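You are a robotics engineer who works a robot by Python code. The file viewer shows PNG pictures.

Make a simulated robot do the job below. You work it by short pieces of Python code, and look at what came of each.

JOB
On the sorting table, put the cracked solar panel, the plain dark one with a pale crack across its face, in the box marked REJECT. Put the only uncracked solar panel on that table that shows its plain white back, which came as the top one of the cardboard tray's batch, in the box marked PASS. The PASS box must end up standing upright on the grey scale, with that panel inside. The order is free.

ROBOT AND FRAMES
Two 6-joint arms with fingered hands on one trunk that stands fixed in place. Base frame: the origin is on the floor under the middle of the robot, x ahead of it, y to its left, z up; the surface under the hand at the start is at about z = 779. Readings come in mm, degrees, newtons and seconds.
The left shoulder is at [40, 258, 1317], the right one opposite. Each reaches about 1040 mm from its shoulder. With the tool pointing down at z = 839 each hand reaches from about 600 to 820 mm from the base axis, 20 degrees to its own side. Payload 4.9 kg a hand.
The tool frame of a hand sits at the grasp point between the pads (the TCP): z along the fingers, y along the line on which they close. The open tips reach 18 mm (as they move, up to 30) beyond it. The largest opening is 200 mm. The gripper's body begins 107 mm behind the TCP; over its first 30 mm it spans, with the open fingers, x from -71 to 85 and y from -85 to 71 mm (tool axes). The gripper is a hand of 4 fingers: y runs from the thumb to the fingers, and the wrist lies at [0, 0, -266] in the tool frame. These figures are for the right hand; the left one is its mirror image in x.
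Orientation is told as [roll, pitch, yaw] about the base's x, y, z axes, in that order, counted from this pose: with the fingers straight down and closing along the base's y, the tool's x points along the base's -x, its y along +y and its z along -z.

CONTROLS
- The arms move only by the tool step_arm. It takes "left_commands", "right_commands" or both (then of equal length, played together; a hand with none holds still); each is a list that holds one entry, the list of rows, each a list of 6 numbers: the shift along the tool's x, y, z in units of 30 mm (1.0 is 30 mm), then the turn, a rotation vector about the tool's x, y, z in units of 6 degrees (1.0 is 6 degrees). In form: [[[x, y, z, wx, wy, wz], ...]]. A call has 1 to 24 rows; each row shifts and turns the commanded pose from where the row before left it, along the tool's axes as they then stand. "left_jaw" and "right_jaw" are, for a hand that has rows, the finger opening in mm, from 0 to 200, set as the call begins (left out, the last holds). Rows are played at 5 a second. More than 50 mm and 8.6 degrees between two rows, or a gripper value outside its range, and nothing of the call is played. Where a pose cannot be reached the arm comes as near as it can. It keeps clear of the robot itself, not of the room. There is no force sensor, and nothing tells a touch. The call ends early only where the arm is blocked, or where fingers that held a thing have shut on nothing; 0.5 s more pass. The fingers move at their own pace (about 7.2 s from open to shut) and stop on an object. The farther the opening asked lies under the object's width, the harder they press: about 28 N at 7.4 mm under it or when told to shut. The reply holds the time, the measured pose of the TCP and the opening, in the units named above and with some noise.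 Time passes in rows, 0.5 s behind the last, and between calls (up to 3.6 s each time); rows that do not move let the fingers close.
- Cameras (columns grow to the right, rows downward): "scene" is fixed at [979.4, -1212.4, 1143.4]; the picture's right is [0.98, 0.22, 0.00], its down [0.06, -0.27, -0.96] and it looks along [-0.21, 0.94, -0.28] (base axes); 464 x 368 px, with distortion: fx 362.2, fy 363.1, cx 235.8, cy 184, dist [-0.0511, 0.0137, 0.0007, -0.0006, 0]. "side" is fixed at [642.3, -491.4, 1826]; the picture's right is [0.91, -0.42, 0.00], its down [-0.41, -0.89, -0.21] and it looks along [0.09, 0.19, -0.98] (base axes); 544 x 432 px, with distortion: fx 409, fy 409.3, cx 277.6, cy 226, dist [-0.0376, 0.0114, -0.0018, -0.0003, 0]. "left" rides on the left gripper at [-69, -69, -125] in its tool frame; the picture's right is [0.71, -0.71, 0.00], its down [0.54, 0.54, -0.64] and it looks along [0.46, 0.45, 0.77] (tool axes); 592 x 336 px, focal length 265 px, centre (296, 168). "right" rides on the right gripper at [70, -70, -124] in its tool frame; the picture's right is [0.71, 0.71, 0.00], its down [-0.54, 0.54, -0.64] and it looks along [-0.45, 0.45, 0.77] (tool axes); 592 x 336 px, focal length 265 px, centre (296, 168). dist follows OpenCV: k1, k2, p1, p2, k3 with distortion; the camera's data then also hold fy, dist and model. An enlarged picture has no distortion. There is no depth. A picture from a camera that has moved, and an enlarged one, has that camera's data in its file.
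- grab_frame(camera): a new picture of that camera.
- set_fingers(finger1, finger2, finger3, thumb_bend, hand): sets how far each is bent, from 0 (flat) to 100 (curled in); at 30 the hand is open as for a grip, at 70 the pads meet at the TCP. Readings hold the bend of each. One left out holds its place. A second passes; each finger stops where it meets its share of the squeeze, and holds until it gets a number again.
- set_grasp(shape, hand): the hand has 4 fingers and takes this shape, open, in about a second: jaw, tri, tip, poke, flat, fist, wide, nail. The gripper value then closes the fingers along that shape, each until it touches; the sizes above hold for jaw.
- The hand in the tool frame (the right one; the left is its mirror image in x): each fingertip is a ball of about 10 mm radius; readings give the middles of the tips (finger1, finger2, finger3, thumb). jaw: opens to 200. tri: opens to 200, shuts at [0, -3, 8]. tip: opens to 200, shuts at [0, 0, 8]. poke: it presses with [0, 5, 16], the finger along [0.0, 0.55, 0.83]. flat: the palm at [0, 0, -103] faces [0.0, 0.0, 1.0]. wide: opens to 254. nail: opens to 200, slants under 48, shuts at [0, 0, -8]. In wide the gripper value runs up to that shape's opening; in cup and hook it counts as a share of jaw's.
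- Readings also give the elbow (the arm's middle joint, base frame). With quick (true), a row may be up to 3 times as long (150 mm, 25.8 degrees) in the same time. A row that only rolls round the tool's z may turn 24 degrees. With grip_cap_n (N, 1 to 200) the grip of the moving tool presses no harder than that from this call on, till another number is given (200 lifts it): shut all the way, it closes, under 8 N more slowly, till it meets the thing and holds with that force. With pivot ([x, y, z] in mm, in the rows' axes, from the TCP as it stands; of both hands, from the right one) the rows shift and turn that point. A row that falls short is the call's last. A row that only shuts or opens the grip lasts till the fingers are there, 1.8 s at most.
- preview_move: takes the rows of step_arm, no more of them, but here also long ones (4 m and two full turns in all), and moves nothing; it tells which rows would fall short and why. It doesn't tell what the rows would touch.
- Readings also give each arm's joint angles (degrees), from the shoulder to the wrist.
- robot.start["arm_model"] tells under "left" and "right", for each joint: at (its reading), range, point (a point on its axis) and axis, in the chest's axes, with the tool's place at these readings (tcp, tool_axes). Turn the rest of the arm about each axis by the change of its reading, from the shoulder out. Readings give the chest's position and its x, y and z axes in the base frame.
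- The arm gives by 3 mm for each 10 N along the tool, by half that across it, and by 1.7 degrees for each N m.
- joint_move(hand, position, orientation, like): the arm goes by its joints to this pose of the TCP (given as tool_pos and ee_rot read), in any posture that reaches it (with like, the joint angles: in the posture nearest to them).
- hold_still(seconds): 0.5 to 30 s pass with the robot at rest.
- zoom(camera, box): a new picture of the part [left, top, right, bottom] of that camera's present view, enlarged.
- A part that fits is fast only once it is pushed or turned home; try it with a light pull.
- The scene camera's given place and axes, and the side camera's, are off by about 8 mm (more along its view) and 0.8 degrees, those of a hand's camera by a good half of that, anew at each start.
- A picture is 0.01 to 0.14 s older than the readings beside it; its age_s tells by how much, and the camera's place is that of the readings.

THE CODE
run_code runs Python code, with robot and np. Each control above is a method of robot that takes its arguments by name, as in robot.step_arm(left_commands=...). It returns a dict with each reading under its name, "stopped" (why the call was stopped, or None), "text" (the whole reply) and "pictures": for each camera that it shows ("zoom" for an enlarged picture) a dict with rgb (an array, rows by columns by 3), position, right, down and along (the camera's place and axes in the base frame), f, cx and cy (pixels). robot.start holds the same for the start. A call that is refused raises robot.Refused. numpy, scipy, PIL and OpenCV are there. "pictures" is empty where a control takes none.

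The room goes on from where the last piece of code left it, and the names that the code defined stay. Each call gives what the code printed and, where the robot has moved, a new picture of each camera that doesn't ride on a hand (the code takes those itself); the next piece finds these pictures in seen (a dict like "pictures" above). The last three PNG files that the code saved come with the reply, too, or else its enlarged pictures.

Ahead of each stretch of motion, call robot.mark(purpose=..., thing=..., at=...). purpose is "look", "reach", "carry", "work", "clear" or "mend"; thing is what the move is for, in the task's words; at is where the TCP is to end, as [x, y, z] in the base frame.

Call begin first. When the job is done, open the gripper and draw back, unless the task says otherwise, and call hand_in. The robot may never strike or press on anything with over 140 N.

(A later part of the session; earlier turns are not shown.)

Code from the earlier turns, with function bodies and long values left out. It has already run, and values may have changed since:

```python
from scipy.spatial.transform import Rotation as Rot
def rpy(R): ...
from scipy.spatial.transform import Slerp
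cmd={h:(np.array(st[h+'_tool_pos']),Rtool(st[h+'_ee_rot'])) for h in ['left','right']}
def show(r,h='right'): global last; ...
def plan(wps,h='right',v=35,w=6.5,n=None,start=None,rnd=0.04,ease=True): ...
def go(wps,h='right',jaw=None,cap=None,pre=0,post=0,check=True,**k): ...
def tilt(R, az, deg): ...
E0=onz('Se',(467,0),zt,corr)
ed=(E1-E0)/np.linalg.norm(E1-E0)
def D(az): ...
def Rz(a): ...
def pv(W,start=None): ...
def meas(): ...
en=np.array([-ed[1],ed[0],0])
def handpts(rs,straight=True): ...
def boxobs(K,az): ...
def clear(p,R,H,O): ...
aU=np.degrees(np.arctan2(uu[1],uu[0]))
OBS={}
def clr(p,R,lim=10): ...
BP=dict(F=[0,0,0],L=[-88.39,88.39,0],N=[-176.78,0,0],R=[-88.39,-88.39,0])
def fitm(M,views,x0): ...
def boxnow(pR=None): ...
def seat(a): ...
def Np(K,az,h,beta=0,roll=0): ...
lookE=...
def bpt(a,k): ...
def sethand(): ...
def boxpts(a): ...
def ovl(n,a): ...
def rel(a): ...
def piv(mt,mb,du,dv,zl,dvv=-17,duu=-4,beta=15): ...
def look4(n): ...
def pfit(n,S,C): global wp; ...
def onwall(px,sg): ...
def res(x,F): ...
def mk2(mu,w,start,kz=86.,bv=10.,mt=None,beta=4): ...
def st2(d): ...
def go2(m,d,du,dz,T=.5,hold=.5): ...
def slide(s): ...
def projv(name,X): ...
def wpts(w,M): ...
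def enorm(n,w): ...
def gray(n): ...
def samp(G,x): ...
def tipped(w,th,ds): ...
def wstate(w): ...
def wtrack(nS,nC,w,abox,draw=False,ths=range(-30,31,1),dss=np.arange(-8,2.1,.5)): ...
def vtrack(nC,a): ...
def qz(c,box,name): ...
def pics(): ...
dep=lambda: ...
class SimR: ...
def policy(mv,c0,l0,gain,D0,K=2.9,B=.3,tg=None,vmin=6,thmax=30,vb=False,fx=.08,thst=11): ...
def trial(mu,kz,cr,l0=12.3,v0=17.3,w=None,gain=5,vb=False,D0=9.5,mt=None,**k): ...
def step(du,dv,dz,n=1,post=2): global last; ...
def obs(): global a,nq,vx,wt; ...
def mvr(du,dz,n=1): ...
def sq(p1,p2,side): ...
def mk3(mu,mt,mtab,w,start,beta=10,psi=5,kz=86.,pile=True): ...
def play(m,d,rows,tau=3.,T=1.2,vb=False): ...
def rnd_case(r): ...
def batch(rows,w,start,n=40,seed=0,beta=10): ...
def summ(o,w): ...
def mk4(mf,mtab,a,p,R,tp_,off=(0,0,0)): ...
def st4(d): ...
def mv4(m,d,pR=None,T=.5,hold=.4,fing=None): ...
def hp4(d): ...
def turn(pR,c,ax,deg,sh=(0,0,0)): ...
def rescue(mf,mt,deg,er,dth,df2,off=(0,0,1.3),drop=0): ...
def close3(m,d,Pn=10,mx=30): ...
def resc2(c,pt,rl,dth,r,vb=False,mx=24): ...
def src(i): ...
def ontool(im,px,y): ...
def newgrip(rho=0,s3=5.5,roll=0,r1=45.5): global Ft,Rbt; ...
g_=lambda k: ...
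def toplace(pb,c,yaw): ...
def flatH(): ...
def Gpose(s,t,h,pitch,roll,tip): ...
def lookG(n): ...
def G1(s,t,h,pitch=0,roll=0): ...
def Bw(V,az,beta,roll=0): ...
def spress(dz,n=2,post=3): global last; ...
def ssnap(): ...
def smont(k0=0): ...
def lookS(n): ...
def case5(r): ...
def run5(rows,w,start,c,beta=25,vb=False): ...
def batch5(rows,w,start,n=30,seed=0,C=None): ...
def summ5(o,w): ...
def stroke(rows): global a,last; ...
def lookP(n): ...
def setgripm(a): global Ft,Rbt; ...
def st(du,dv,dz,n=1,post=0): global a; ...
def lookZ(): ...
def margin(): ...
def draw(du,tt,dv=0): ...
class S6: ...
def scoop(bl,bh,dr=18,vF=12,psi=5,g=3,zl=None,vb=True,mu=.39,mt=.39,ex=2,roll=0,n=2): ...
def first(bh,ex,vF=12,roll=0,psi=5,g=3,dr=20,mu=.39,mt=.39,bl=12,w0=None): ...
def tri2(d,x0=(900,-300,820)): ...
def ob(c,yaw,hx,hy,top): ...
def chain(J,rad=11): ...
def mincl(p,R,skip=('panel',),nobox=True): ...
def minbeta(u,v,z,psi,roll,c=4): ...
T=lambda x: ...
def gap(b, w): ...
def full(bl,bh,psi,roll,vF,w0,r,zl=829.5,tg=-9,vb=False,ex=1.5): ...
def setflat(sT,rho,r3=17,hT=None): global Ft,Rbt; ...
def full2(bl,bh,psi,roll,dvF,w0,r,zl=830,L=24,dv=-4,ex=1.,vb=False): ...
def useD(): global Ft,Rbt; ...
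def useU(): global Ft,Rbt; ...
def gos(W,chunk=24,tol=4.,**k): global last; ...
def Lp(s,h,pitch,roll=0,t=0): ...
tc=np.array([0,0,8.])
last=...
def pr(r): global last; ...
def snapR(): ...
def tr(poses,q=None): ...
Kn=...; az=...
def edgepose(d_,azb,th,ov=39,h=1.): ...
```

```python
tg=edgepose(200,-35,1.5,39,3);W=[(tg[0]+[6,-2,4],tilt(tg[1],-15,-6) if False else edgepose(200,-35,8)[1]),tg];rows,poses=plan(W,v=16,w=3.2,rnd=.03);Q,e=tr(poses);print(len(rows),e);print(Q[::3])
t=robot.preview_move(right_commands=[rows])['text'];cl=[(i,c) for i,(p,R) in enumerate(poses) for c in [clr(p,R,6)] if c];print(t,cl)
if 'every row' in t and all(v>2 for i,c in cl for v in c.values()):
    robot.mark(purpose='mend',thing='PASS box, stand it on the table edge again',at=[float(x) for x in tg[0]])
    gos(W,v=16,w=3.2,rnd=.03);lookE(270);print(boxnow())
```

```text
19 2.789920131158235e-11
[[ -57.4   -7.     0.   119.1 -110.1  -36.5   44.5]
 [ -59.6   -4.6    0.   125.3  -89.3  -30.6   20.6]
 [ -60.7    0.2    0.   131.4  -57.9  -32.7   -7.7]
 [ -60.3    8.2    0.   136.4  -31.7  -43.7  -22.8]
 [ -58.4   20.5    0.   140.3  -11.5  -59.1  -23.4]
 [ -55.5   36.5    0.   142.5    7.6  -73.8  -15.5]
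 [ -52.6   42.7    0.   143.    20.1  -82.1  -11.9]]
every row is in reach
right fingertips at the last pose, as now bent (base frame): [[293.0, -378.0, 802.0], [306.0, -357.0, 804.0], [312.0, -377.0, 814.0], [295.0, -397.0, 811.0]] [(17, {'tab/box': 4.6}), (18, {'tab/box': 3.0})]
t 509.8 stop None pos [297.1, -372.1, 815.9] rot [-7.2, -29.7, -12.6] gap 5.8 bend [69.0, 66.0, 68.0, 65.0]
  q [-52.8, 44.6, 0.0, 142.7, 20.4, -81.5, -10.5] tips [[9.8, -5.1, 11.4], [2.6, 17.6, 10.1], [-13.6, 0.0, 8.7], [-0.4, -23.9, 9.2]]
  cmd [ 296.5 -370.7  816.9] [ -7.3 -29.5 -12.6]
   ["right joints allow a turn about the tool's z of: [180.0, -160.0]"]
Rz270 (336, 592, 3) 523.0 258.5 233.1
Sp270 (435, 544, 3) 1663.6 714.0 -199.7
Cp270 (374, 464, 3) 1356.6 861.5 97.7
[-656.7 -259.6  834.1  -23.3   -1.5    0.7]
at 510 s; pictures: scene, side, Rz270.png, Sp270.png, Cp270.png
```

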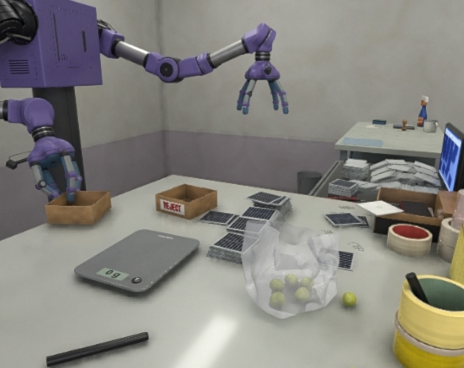

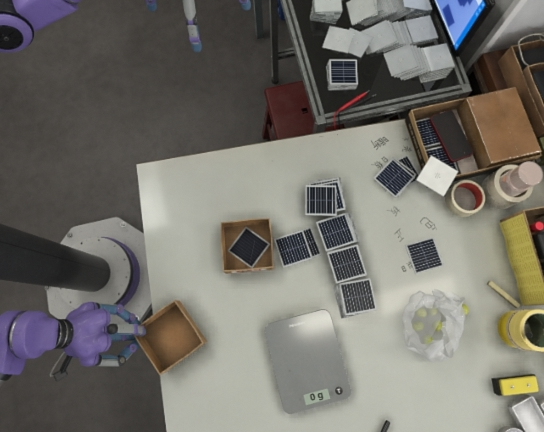

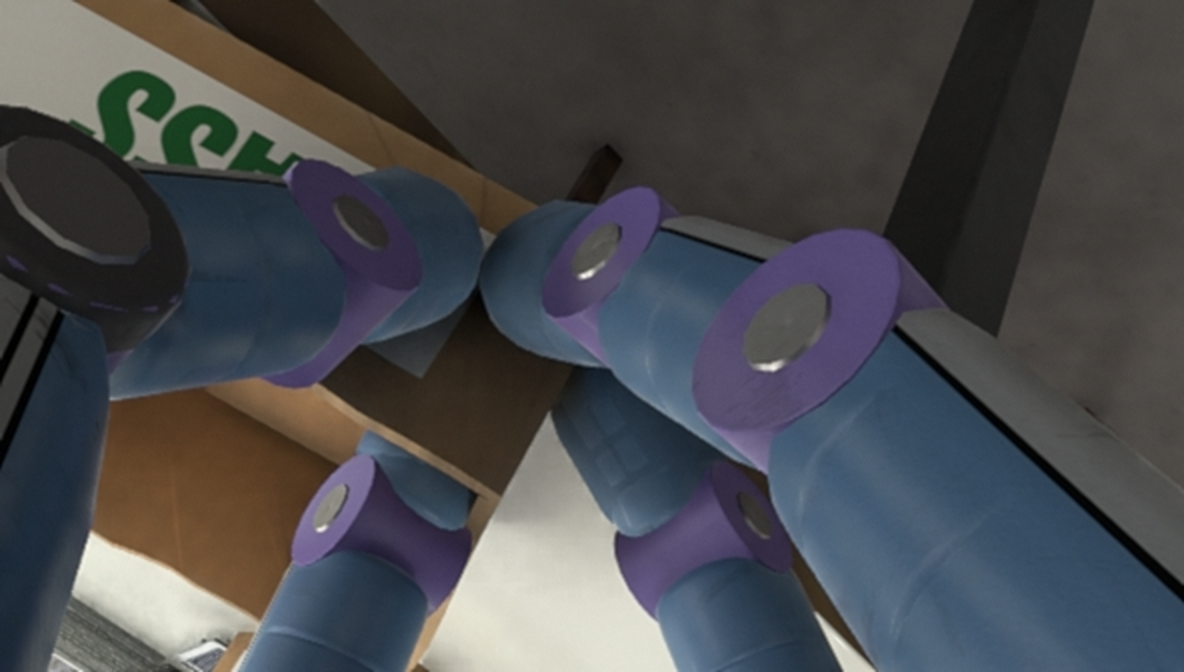

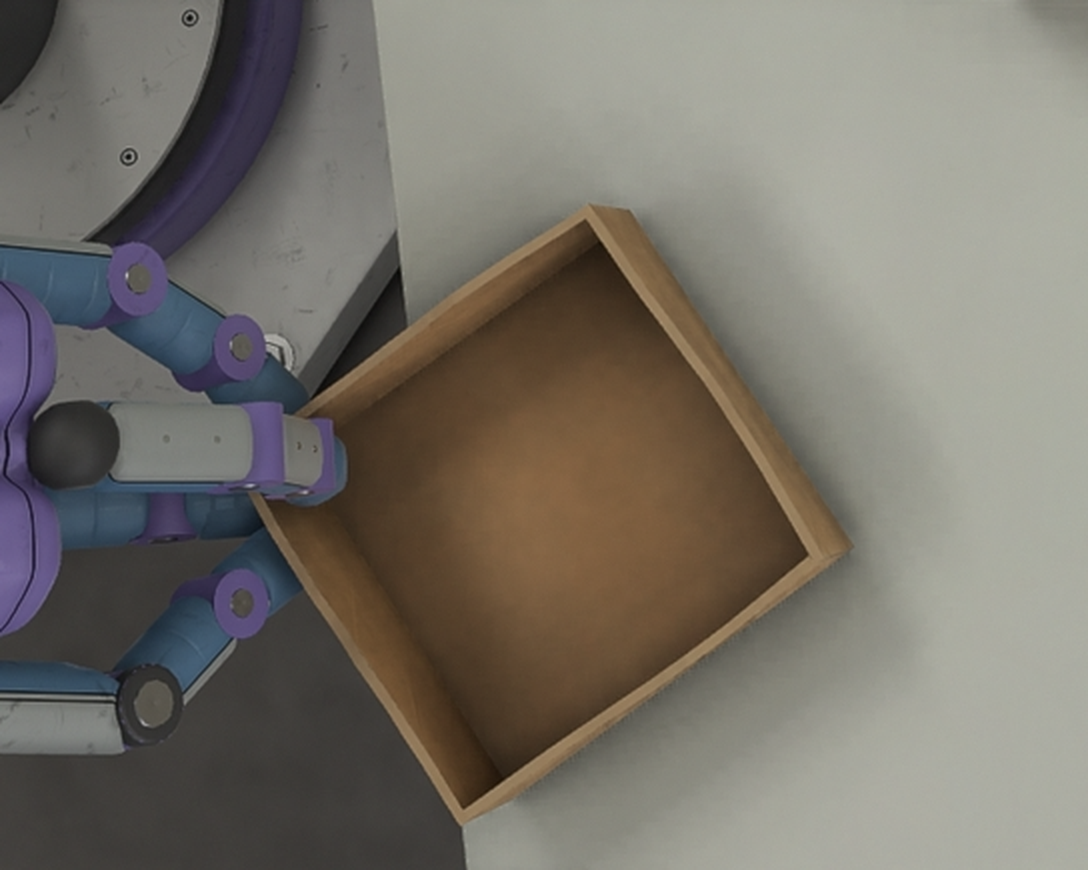

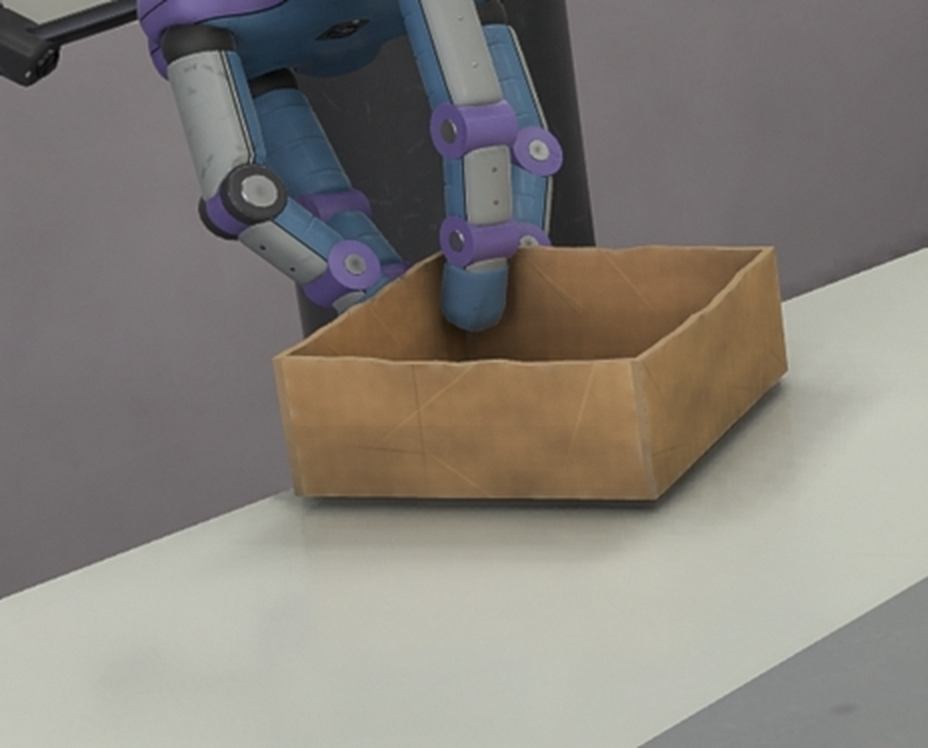

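```python
a,e=fitm(BP,{'Sp270':dict(F=(822,559),L=(589,204),R=(461,826),Fb=(854,546),Lb=(629,211)),'Cp270':dict(F=(635,360),L=(773,246),R=(274,357),Fb=(656,499),Rb=(296,495),Lb=(788,372))},boxnow());print(a,e,{k:bpt(a,k)[2].round(1) for k in ('Nb','Fb','Lb','Rb')},(E0-bpt(a,'Nb'))@en)
tg=edgepose(200,-34.5,0.7,39,1.0);go([tg],n=2)
show(robot.set_fingers(finger1=56,finger2=57,finger3=58,thumb_bend=57,hand='right'));pr(robot.hold_still(seconds=.7));lookE(271)
```

```text
[-655.6 -256.5  832.8  -22.3   -0.3    0.2] 2.9 {'Nb': np.float64(781.8), 'Fb': np.float64(782.8), 'Lb': np.float64(782.7), 'Rb': np.float64(782.0)} 39.24461564644779
t 510.4 stop None pos [297.9, -372.2, 813.5] rot [-7.4, -28.8, -11.8] gap 5.8 bend [69.0, 66.0, 68.0, 65.0]
  q [-52.0, 44.0, 0.0, 142.4, 21.7, -82.3, -12.1] tips [[9.8, -5.1, 11.4], [2.6, 17.6, 10.1], [-13.6, 0.0, 8.7], [-0.4, -23.9, 9.2]]
  cmd [ 297.  -370.9  815.5] [ -7.3 -28.7 -12.2]
   ["right joints allow a turn about the tool's z of: [180.0, -160.0]"]
t 511.7 stop None pos [297.6, -372.1, 813.6] rot [-7.6, -28.9, -11.7] gap 38.7 bend [61.0, 58.0, 60.0, 56.0]
  q [-52.0, 44.0, 0.0, 142.4, 21.6, -82.3, -12.1] tips [[30.4, 0.3, 9.8], [0.8, 39.3, 8.0], [-34.6, 0.3, 8.9], [1.2, -44.4, 7.9]]
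  cmd [ 297.  -370.9  815.5] [ -7.3 -28.7 -12.2]
512.4 [56.0, 56.0, 57.0, 56.0] [[44.2, 0.2, 8.9], [-0.4, 44.8, 7.9], [-41.8, -0.2, 8.4], [1.2, -44.4, 7.9]]
Rz271 (336, 592, 3) 523.0 258.5 233.1
Sp271 (435, 544, 3) 1663.6 714.0 -199.7
Cp271 (374, 464, 3) 1356.6 861.5 97.7
at 512 s; pictures: scene, side, Rz271.png, Sp271.png, Cp271.png
```

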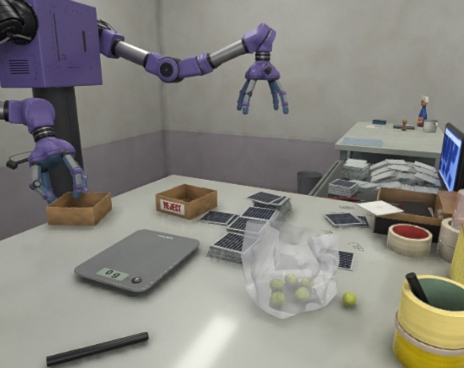

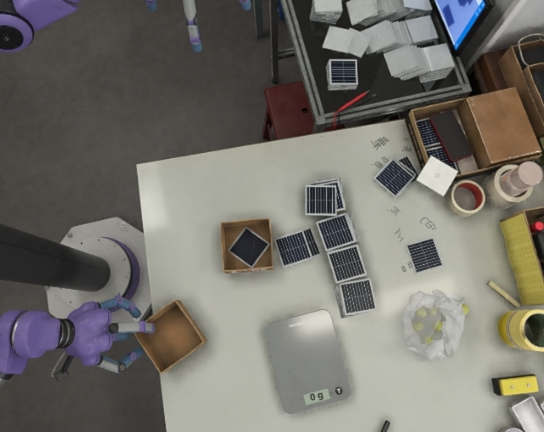

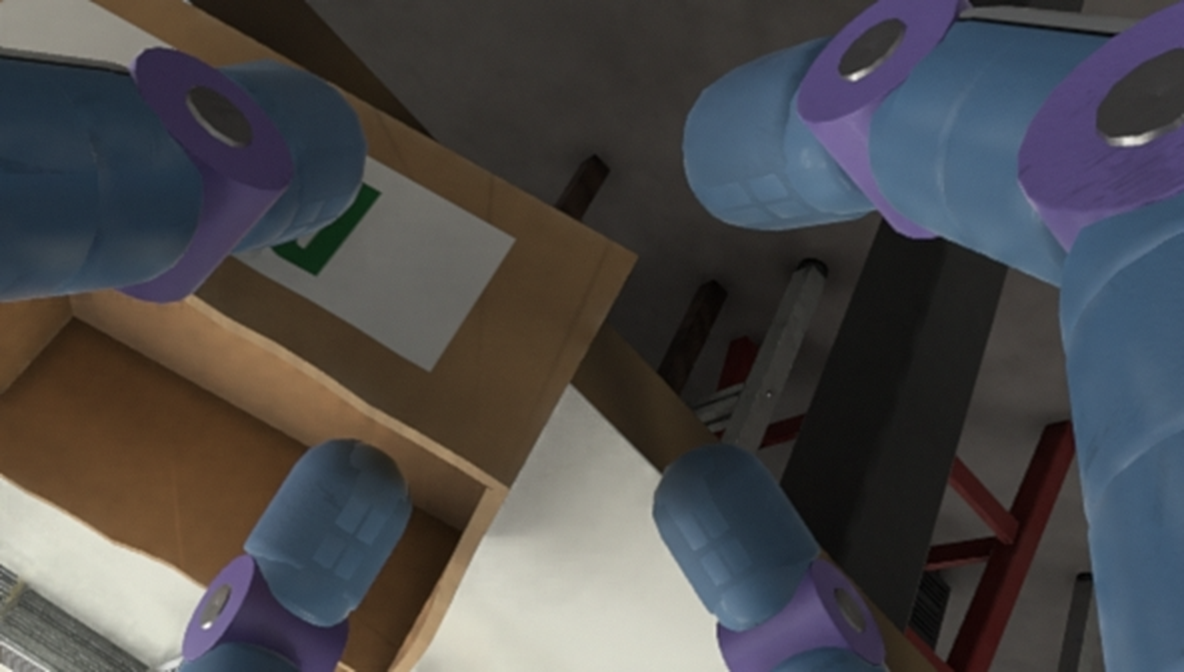

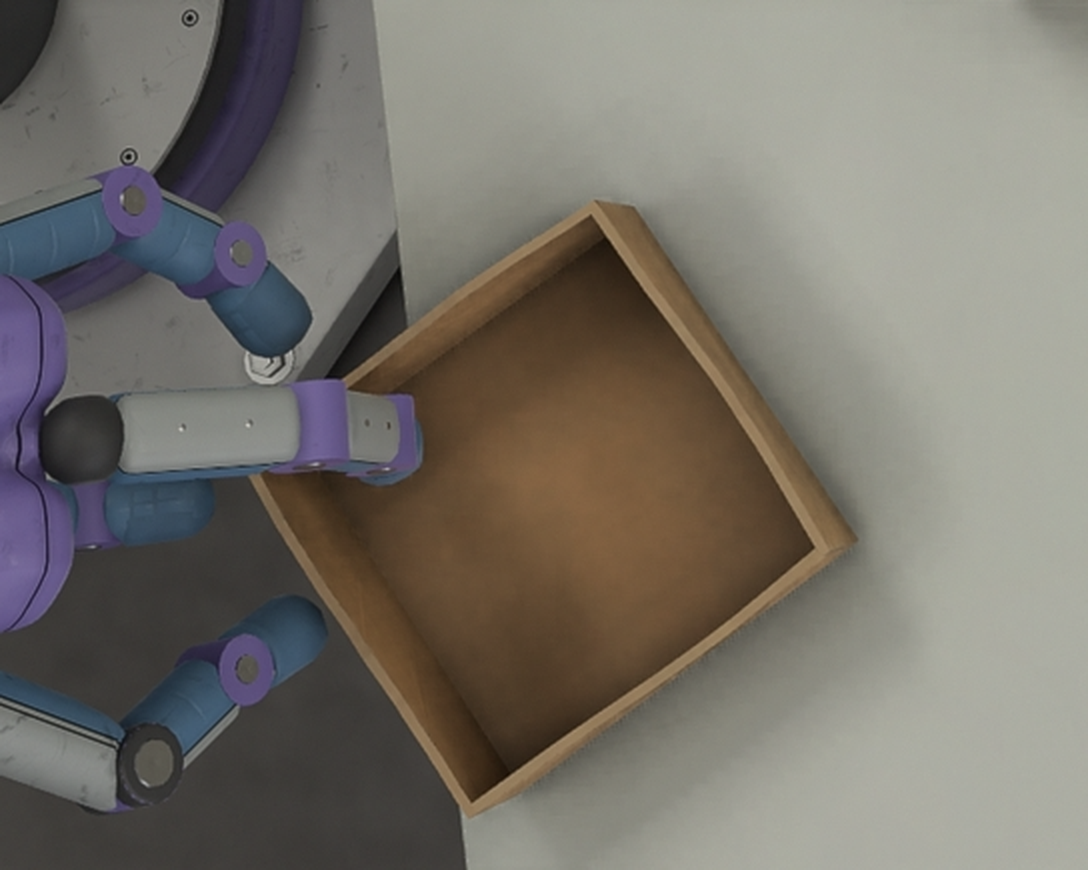

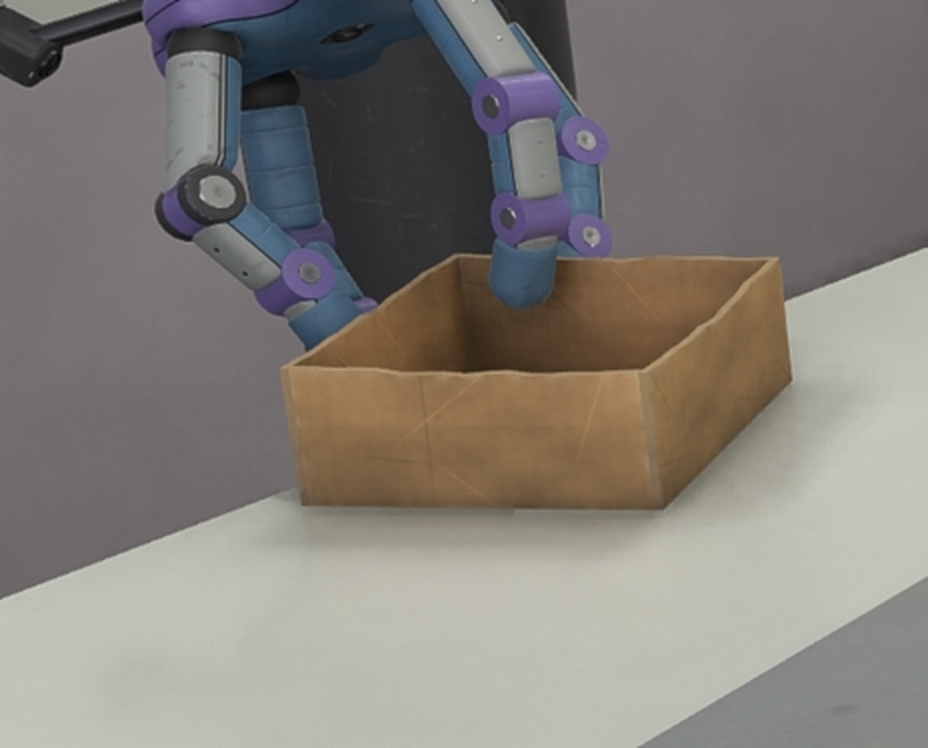

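```python
a,e=fitm(BP,{'Sp271':dict(F=(829,551),L=(595,200),R=(469,817),Fb=(859,539),Lb=(635,207)),'Cp271':dict(F=(643,370),L=(779,257),R=(282,367),N=(456,253),Fb=(663,510),Rb=(302,505),Lb=(792,380))},a);print(a,e)
Kc=bpt(a,'Nb');az=a[3]+aU;print(Kc,az,(E0-Kc)@en);Kc[2]=778.4
Ho=handpts([44,45,42,44],straight=False);BO=boxobs(Kc,az)+[OBS['tab']]
p,R=cmd['right'];print((p+R@tc-Kc)@Rz(az));qe=Gpose(-26,0,26,9,0,tc)
sl=Slerp([0,1],Rot.from_matrix([R,qe[1]]))
def at_(f,s,t,h):
    Rr=sl(f).as_matrix();return Kc+s*D(az)+t*D(az+90)+[0,0,h]-Rr@tc,Rr
W=[at_(.35,0,-1,33),at_(.7,-10,0,31),qe];rows,poses=plan(W,v=14,w=3.5,rnd=.04);Q,e=tr(poses);print(len(rows),e);print(Q[::3],Q[-1])
t=robot.preview_move(right_commands=[rows])['text'];cl=[(i,c) for i,(p,R) in enumerate(poses) for c in [clear(p,R,Ho,BO)] if c];print(t,cl)
```

```text
[-654.2 -254.9  828.5  -22.1   -0.1    0.1] 2.9
[ 300.4 -367.4  778.3] -33.75042389355491 38.339442565383635
[ 3.  -4.3 30.2]
18 1.3313830683260724e-12
[[ -52.7   41.3    0.   142.8   18.8  -81.3  -13.4]
 [ -56.6   22.9    0.   141.7   -1.5  -67.6  -24.9]
 [ -60.     6.7    0.   138.4  -23.   -48.2  -30.6]
 [ -62.    -4.2    0.   133.1  -51.4  -31.3  -18.9]
 [ -61.9  -10.1    0.   126.1  -93.7  -26.3   18.4]
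 [ -59.9  -12.9    0.   117.8 -122.6  -35.9   52.6]] [ -58.7  -13.4    0.   114.4 -127.4  -41.5   60.9]
every row is in reach
right fingertips at the last pose, as now bent (base frame): [[275.0, -351.0, 760.0], [305.0, -317.0, 803.0], [287.0, -359.0, 845.0], [256.0, -391.0, 803.0]] [(0, {'f3': 6.0, 'f4': 10.5}), (1, {'f3': 5.6, 'f4': 11.0}), (2, {'f3': 5.4, 'f4': 11.8}), (3, {'f3': 5.4, 'f4': 12.6}), (4, {'f3': 5.8, 'f4': 13.4}), (5, {'f3': 6.4, 'f4': 14.2}), (6, {'f3': 6.8}), (7, {'f3': 6.9}), (8, {'f3': 7.1}), (9, {'f3': 7.4}), (10, {'f3': 7.9}), (11, {'f3': 8.4}), (12, {'f3': 8.6}), (13, {'f3': 8.7}), (14, {'f3': 9.7}), (15, {'f3': 11.9}), (16, {'f3': 14.2})]
at 512 s; pictures: scene, side
```

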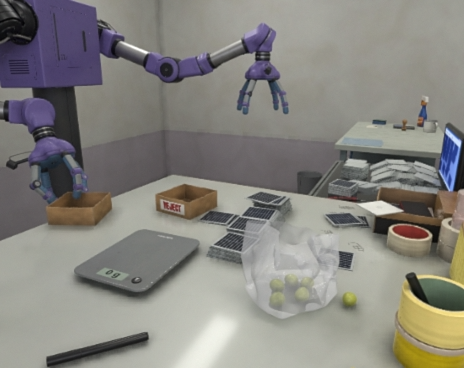

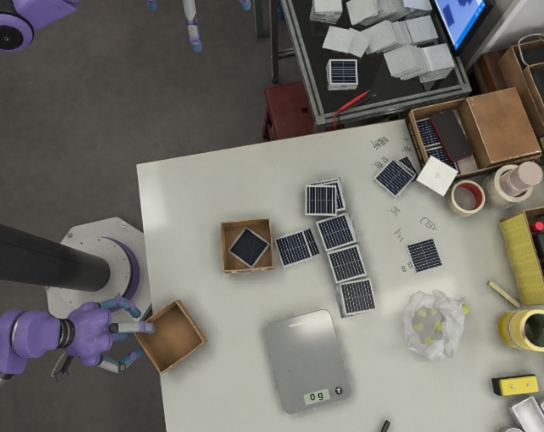

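```python
qe=Gpose(-31,-2,24,9,0,tc);W=[at_(.35,0,-1,35),at_(.7,-10,0,33),qe];rows,poses=plan(W,v=14,w=3.5,rnd=.04);t=robot.preview_move(right_commands=[rows])['text'];print(t)
if 'every row' in t:
    robot.mark(purpose='reach',thing='PASS box, by its corner with a straight finger under it',at=[float(x) for x in Gpose(6,0,33,10,0,tc)[0]])
    go(W,v=14,w=3.5,rnd=.04)
    pr(robot.set_grasp(shape='flat',hand='right'))
    if last['right_fingertips'][0][2]<18: pr(robot.hold_still(seconds=.5))
    pr(robot.set_fingers(finger2=61,thumb_bend=61,finger3=56,hand='right'))
    for i in range(4):
        t_=pr(robot.hold_still(seconds=.7))
        if t_[1:,2].max()<10 and t_[3,1]<-29: break
    seat(a);lookE(272)
```

```text
every row is in reach
right fingertips at the last pose, as now bent (base frame): [[270.0, -350.0, 758.0], [300.0, -316.0, 801.0], [281.0, -358.0, 843.0], [250.0, -390.0, 801.0]]
t 516.2 stop None pos [269.4, -349.9, 803.4] rot [-3.6, -79.8, -29.8] gap 48.0 bend [56.0, 56.0, 57.0, 56.0]
  q [-59.3, -13.0, 0.0, 115.1, -126.2, -40.1, 58.8] tips [[44.8, 0.1, 7.5], [-0.4, 44.8, 7.9], [-41.8, -0.2, 8.4], [1.2, -44.4, 7.9]]
  cmd [ 266.9 -347.5  803.7] [  0.  -81.  -33.8]
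   ["right joints allow a turn about the tool's z of: [110.0, -230.0]"]
517.1 [58.0, 56.0, 57.0, 75.0] [[31.8, 6.0, 17.3], [-1.2, 35.8, 19.8], [-30.4, 3.3, 19.7], [0.0, 26.6, -8.9]]
517.6 [57.0, 56.0, 57.0, 78.0] [[31.8, 6.0, 17.3], [-0.9, 35.8, 18.9], [-30.4, 3.3, 19.7], [0.0, 26.5, -8.7]]
518.9 [57.0, 52.0, 50.0, 70.0] [[31.8, 6.0, 17.3], [0.5, 49.3, 17.5], [-54.1, -0.4, 18.3], [0.0, -16.2, 12.1]]
519.6 [57.0, 58.0, 50.0, 33.0] [[31.8, 6.0, 17.3], [-0.9, 38.2, 11.7], [-56.1, 0.4, 13.8], [0.4, -43.3, 15.0]]
520.3 [57.0, 61.0, 55.0, 61.0] [[31.8, 6.0, 17.3], [0.5, 31.6, 7.9], [-46.2, 0.3, 9.0], [0.8, -34.8, 10.3]]
521.0 [57.0, 61.0, 56.0, 61.0] [[31.8, 6.0, 17.3], [0.5, 31.6, 7.9], [-44.7, 0.2, 9.7], [0.1, -32.2, 7.7]]
[array([-24.1,   2.9, -59.5]), array([-27.9,  28.8, -27.3]), array([-17.7,  -2. ,  17.2]), array([-27.5, -34.9, -26.1])] side gaps [np.float64(30.10548820733853), np.float64(34.181812970430464)]
Rz272 (336, 592, 3) 523.0 258.5 233.1
Sp272 (435, 544, 3) 1663.6 714.0 -199.7
Cp272 (374, 464, 3) 1356.6 861.5 97.7
at 521 s; pictures: scene, side, Rz272.png, Sp272.png, Cp272.png
```

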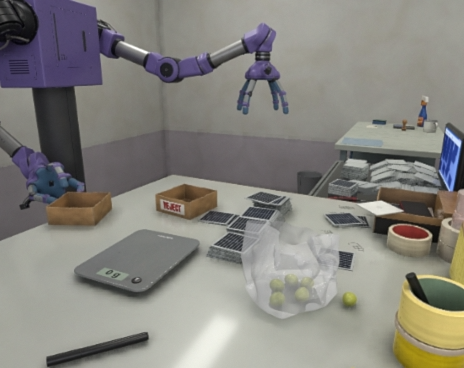

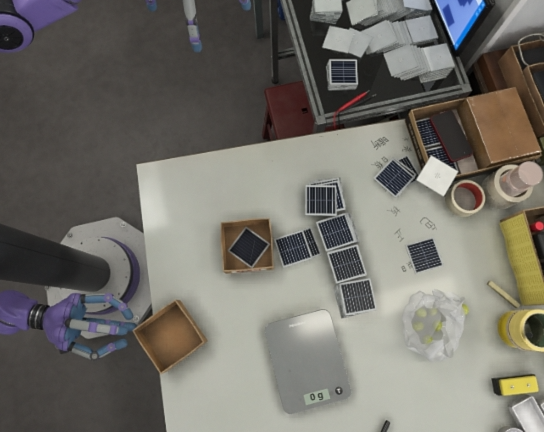

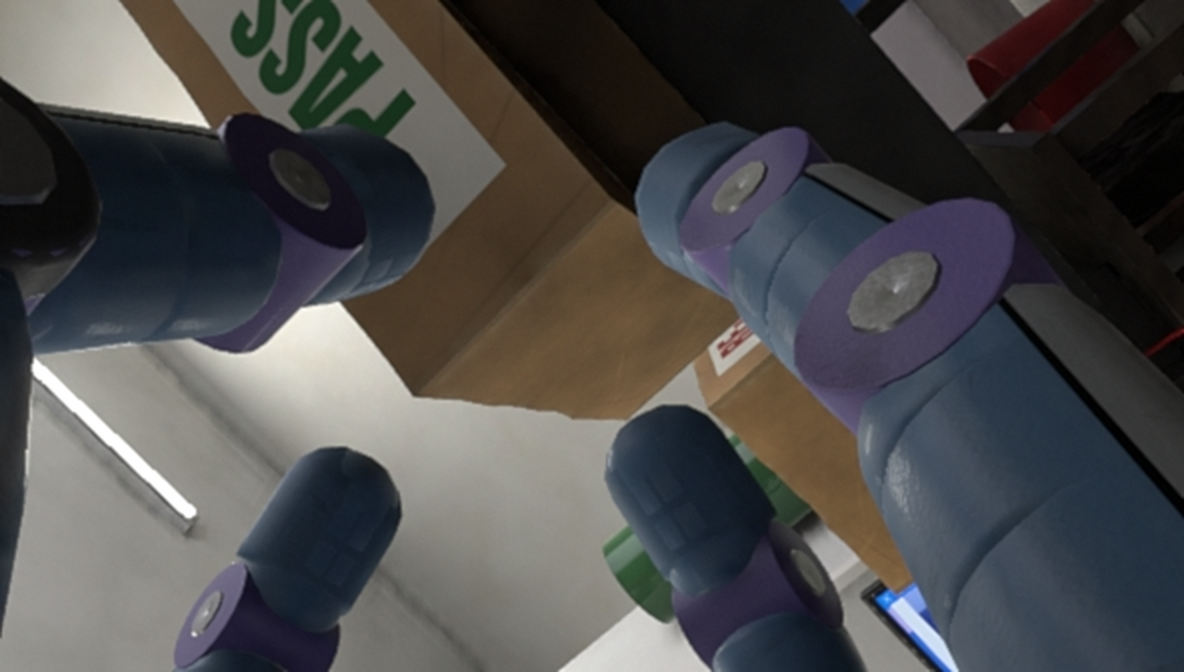

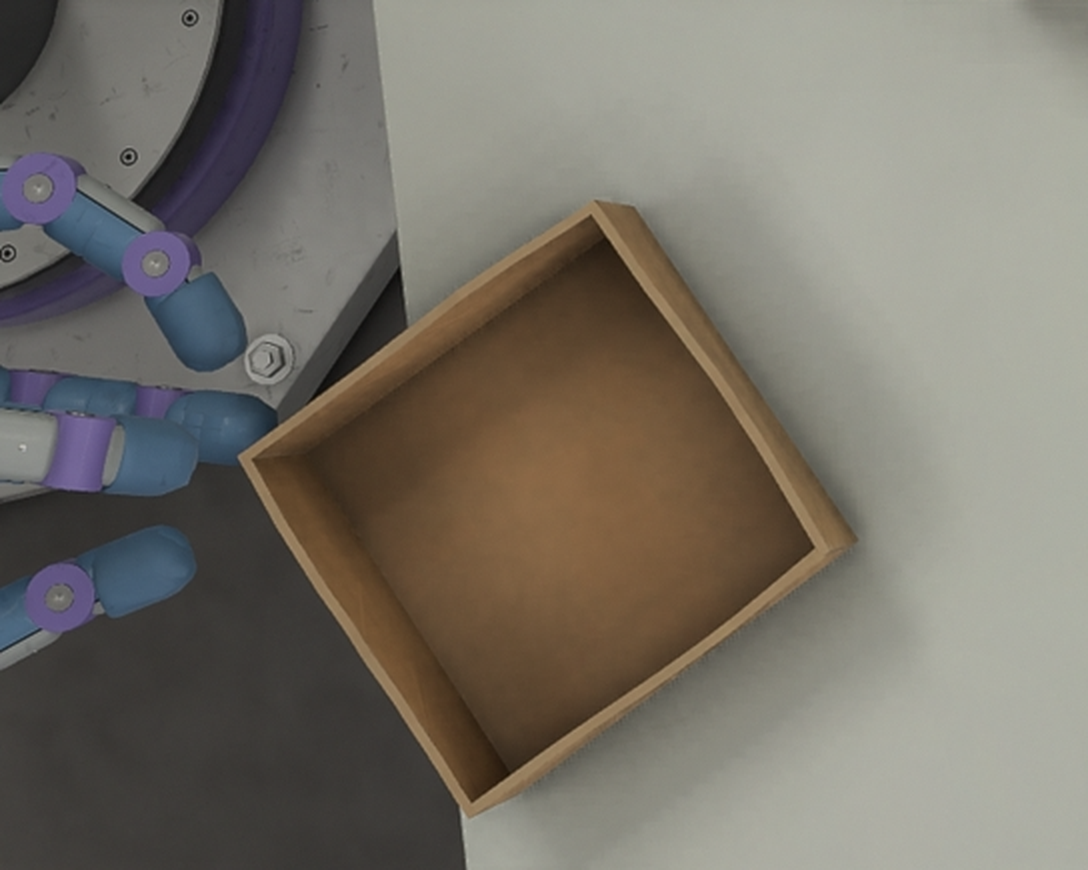

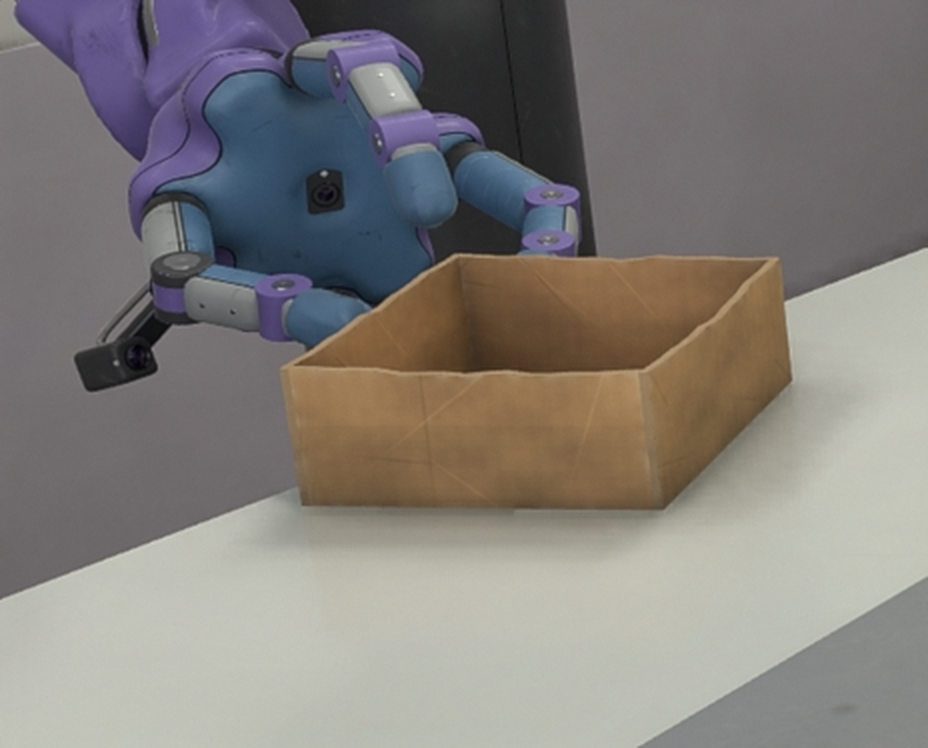

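```python
pm,Rm=meas();p,R=cmd['right'];off=(pm+Rm@tc)-(p+R@tc);print('off',off@Rz(az));off=Rz(az)@[2.6,-.6,-1.5]
qf=Gpose(7.7,-1.8,33.3,8,4.5,tc);print([(qf[0]+qf[1]@x-Kc)@Rz(az) for x in ([41,5.5,20.5],[-23.5,0,8])])
W=[(x[0]-off,x[1]) for x in (Gpose(-20,-2,18.5,8,3,tc),Gpose(7.7,-1.8,18.5,8,4.5,tc),qf)]
go(W,v=8,w=2,rnd=.03)
pr(robot.set_fingers(finger3=61,finger2=64,thumb_bend=64,hand='right'));print((meas()[0]+meas()[1]@tc-Kc)@Rz(az));lookE(273)
```

```text
off [ 3.5 -0.8 -0.6]
[array([14.3,  0.5, -9.3]), array([11. ,  0. , 56.5])]
t 523.3 stop None pos [300.6, -368.6, 814.1] rot [-26.3, -79.3, -6.7] gap 35.9 bend [57.0, 61.0, 56.0, 61.0]
  q [-55.8, -8.6, 0.0, 116.5, -115.9, -39.1, 45.8] tips [[31.8, 6.0, 17.3], [0.5, 31.6, 7.9], [-44.7, 0.2, 9.7], [0.1, -32.2, 7.7]]
  cmd [ 297.4 -366.9  814.3] [-29.2 -80.8  -4.3]
   ["right joints allow a turn about the tool's z of: [120.0, -220.0]"]
524.5 [56.0, 64.0, 62.0, 64.0] [[35.2, 5.9, 18.5], [-0.5, 25.8, 7.3], [-29.7, -0.5, 8.6], [-0.1, -25.1, 8.5]]
[ 8.7 -0.9 34.4]
Rz273 (336, 592, 3) 523.0 258.5 233.1
Sp273 (435, 544, 3) 1663.6 714.0 -199.7
Cp273 (374, 464, 3) 1356.6 861.5 97.7
at 524 s; pictures: scene, side, Rz273.png, Sp273.png, Cp273.png
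```

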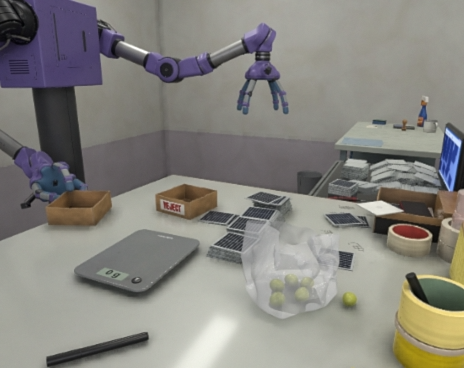

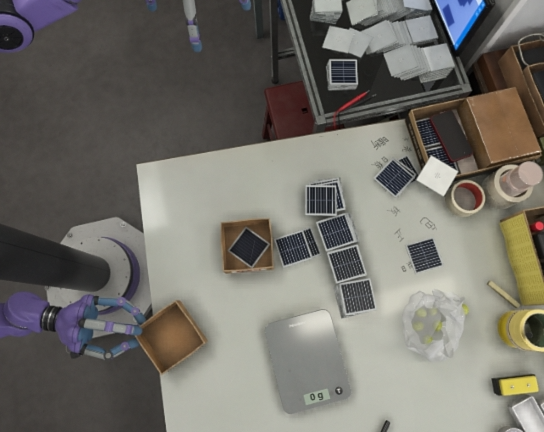

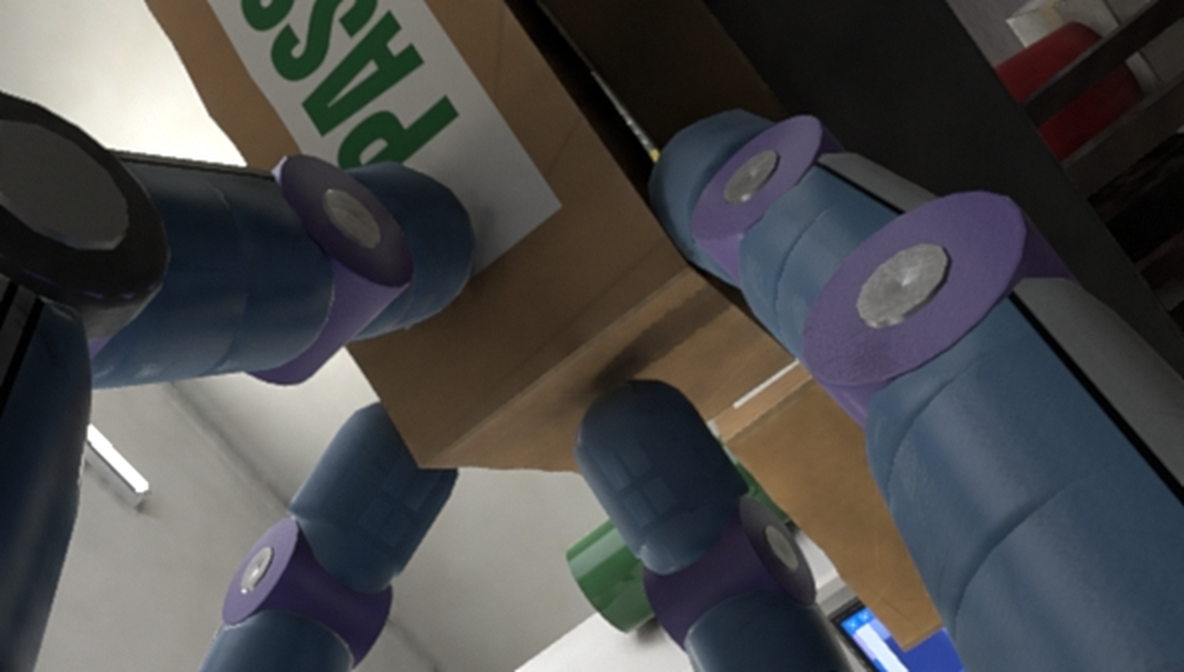

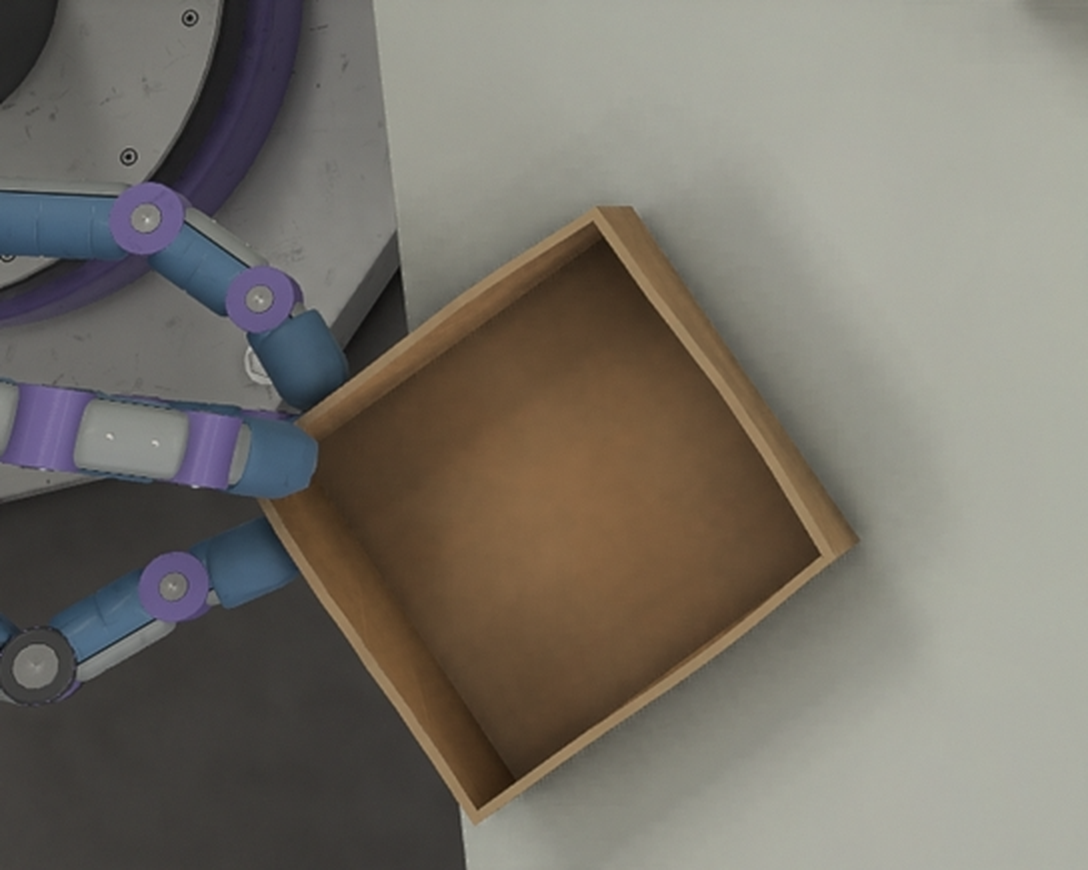

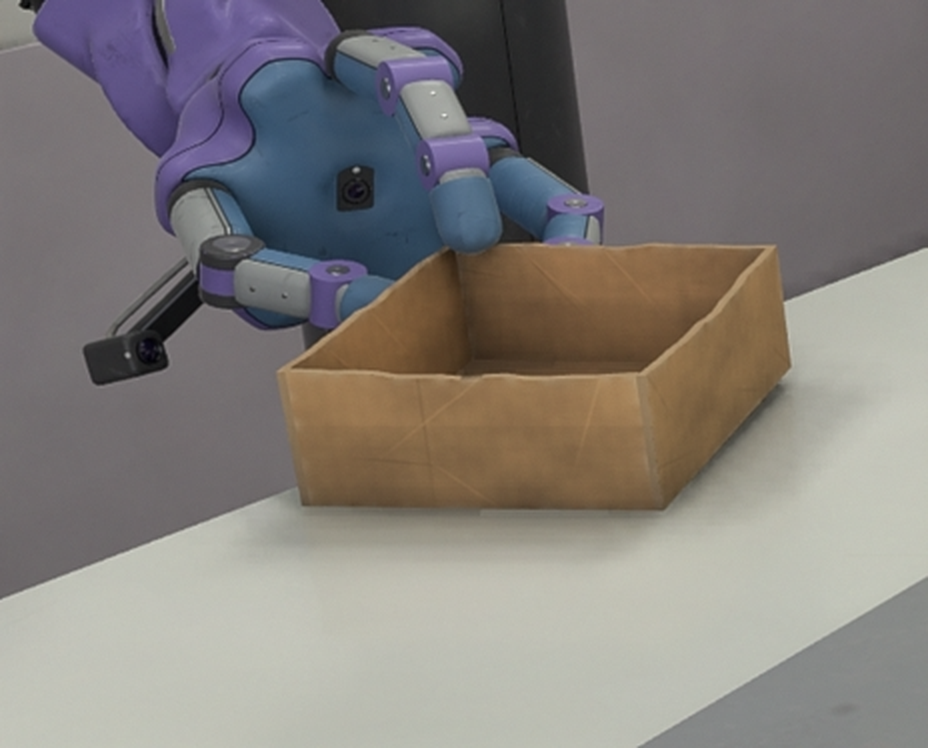

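```python
a,e=fitm(BP,{'Sp273':dict(F=(835,559),L=(596,206),R=(475,825),Fb=(860,540),Lb=(634,207)),'Cp273':dict(F=(641,373),L=(776,246),R=(277,372),Fb=(664,510),Rb=(302,505),Lb=(791,367))},a);print(a,e);seat(a);rel(a)
pr(robot.set_fingers(finger3=64.8,hand='right'));pr(robot.hold_still(seconds=.7));lookE(274)
```

```text
[-653.  -257.4  828.6  -22.1    1.5    1.9] 2.1
[array([ 12.5,   2. , -57.1]), array([  6.1,  26. , -22.8]), array([12. ,  3.3,  8.8]), array([  8.1, -24.6, -17.4])] side gaps [np.float64(4.0405315949043), np.float64(1.654823245451606)]
N,Nb in tool [array([-18.9,  -2.6,  -2. ]), array([30.2,  3.3,  5.1])] yaw,-rho,roll [-1.  -8.1  6.9]
525.4 [56.0, 64.0, 65.0, 64.0] [[36.5, 6.0, 19.3], [-0.5, 25.8, 7.3], [-22.2, -0.8, 8.4], [-0.1, -25.1, 8.5]]
526.1 [56.0, 64.0, 65.0, 64.0] [[36.5, 6.0, 19.3], [-0.5, 25.8, 7.3], [-22.2, -0.8, 8.4], [-0.1, -25.1, 8.5]]
Rz274 (336, 592, 3) 523.0 258.5 233.1
Sp274 (435, 544, 3) 1663.6 714.0 -199.7
Cp274 (374, 464, 3) 1356.6 861.5 97.7
at 526 s; pictures: scene, side, Rz274.png, Sp274.png, Cp274.png
```

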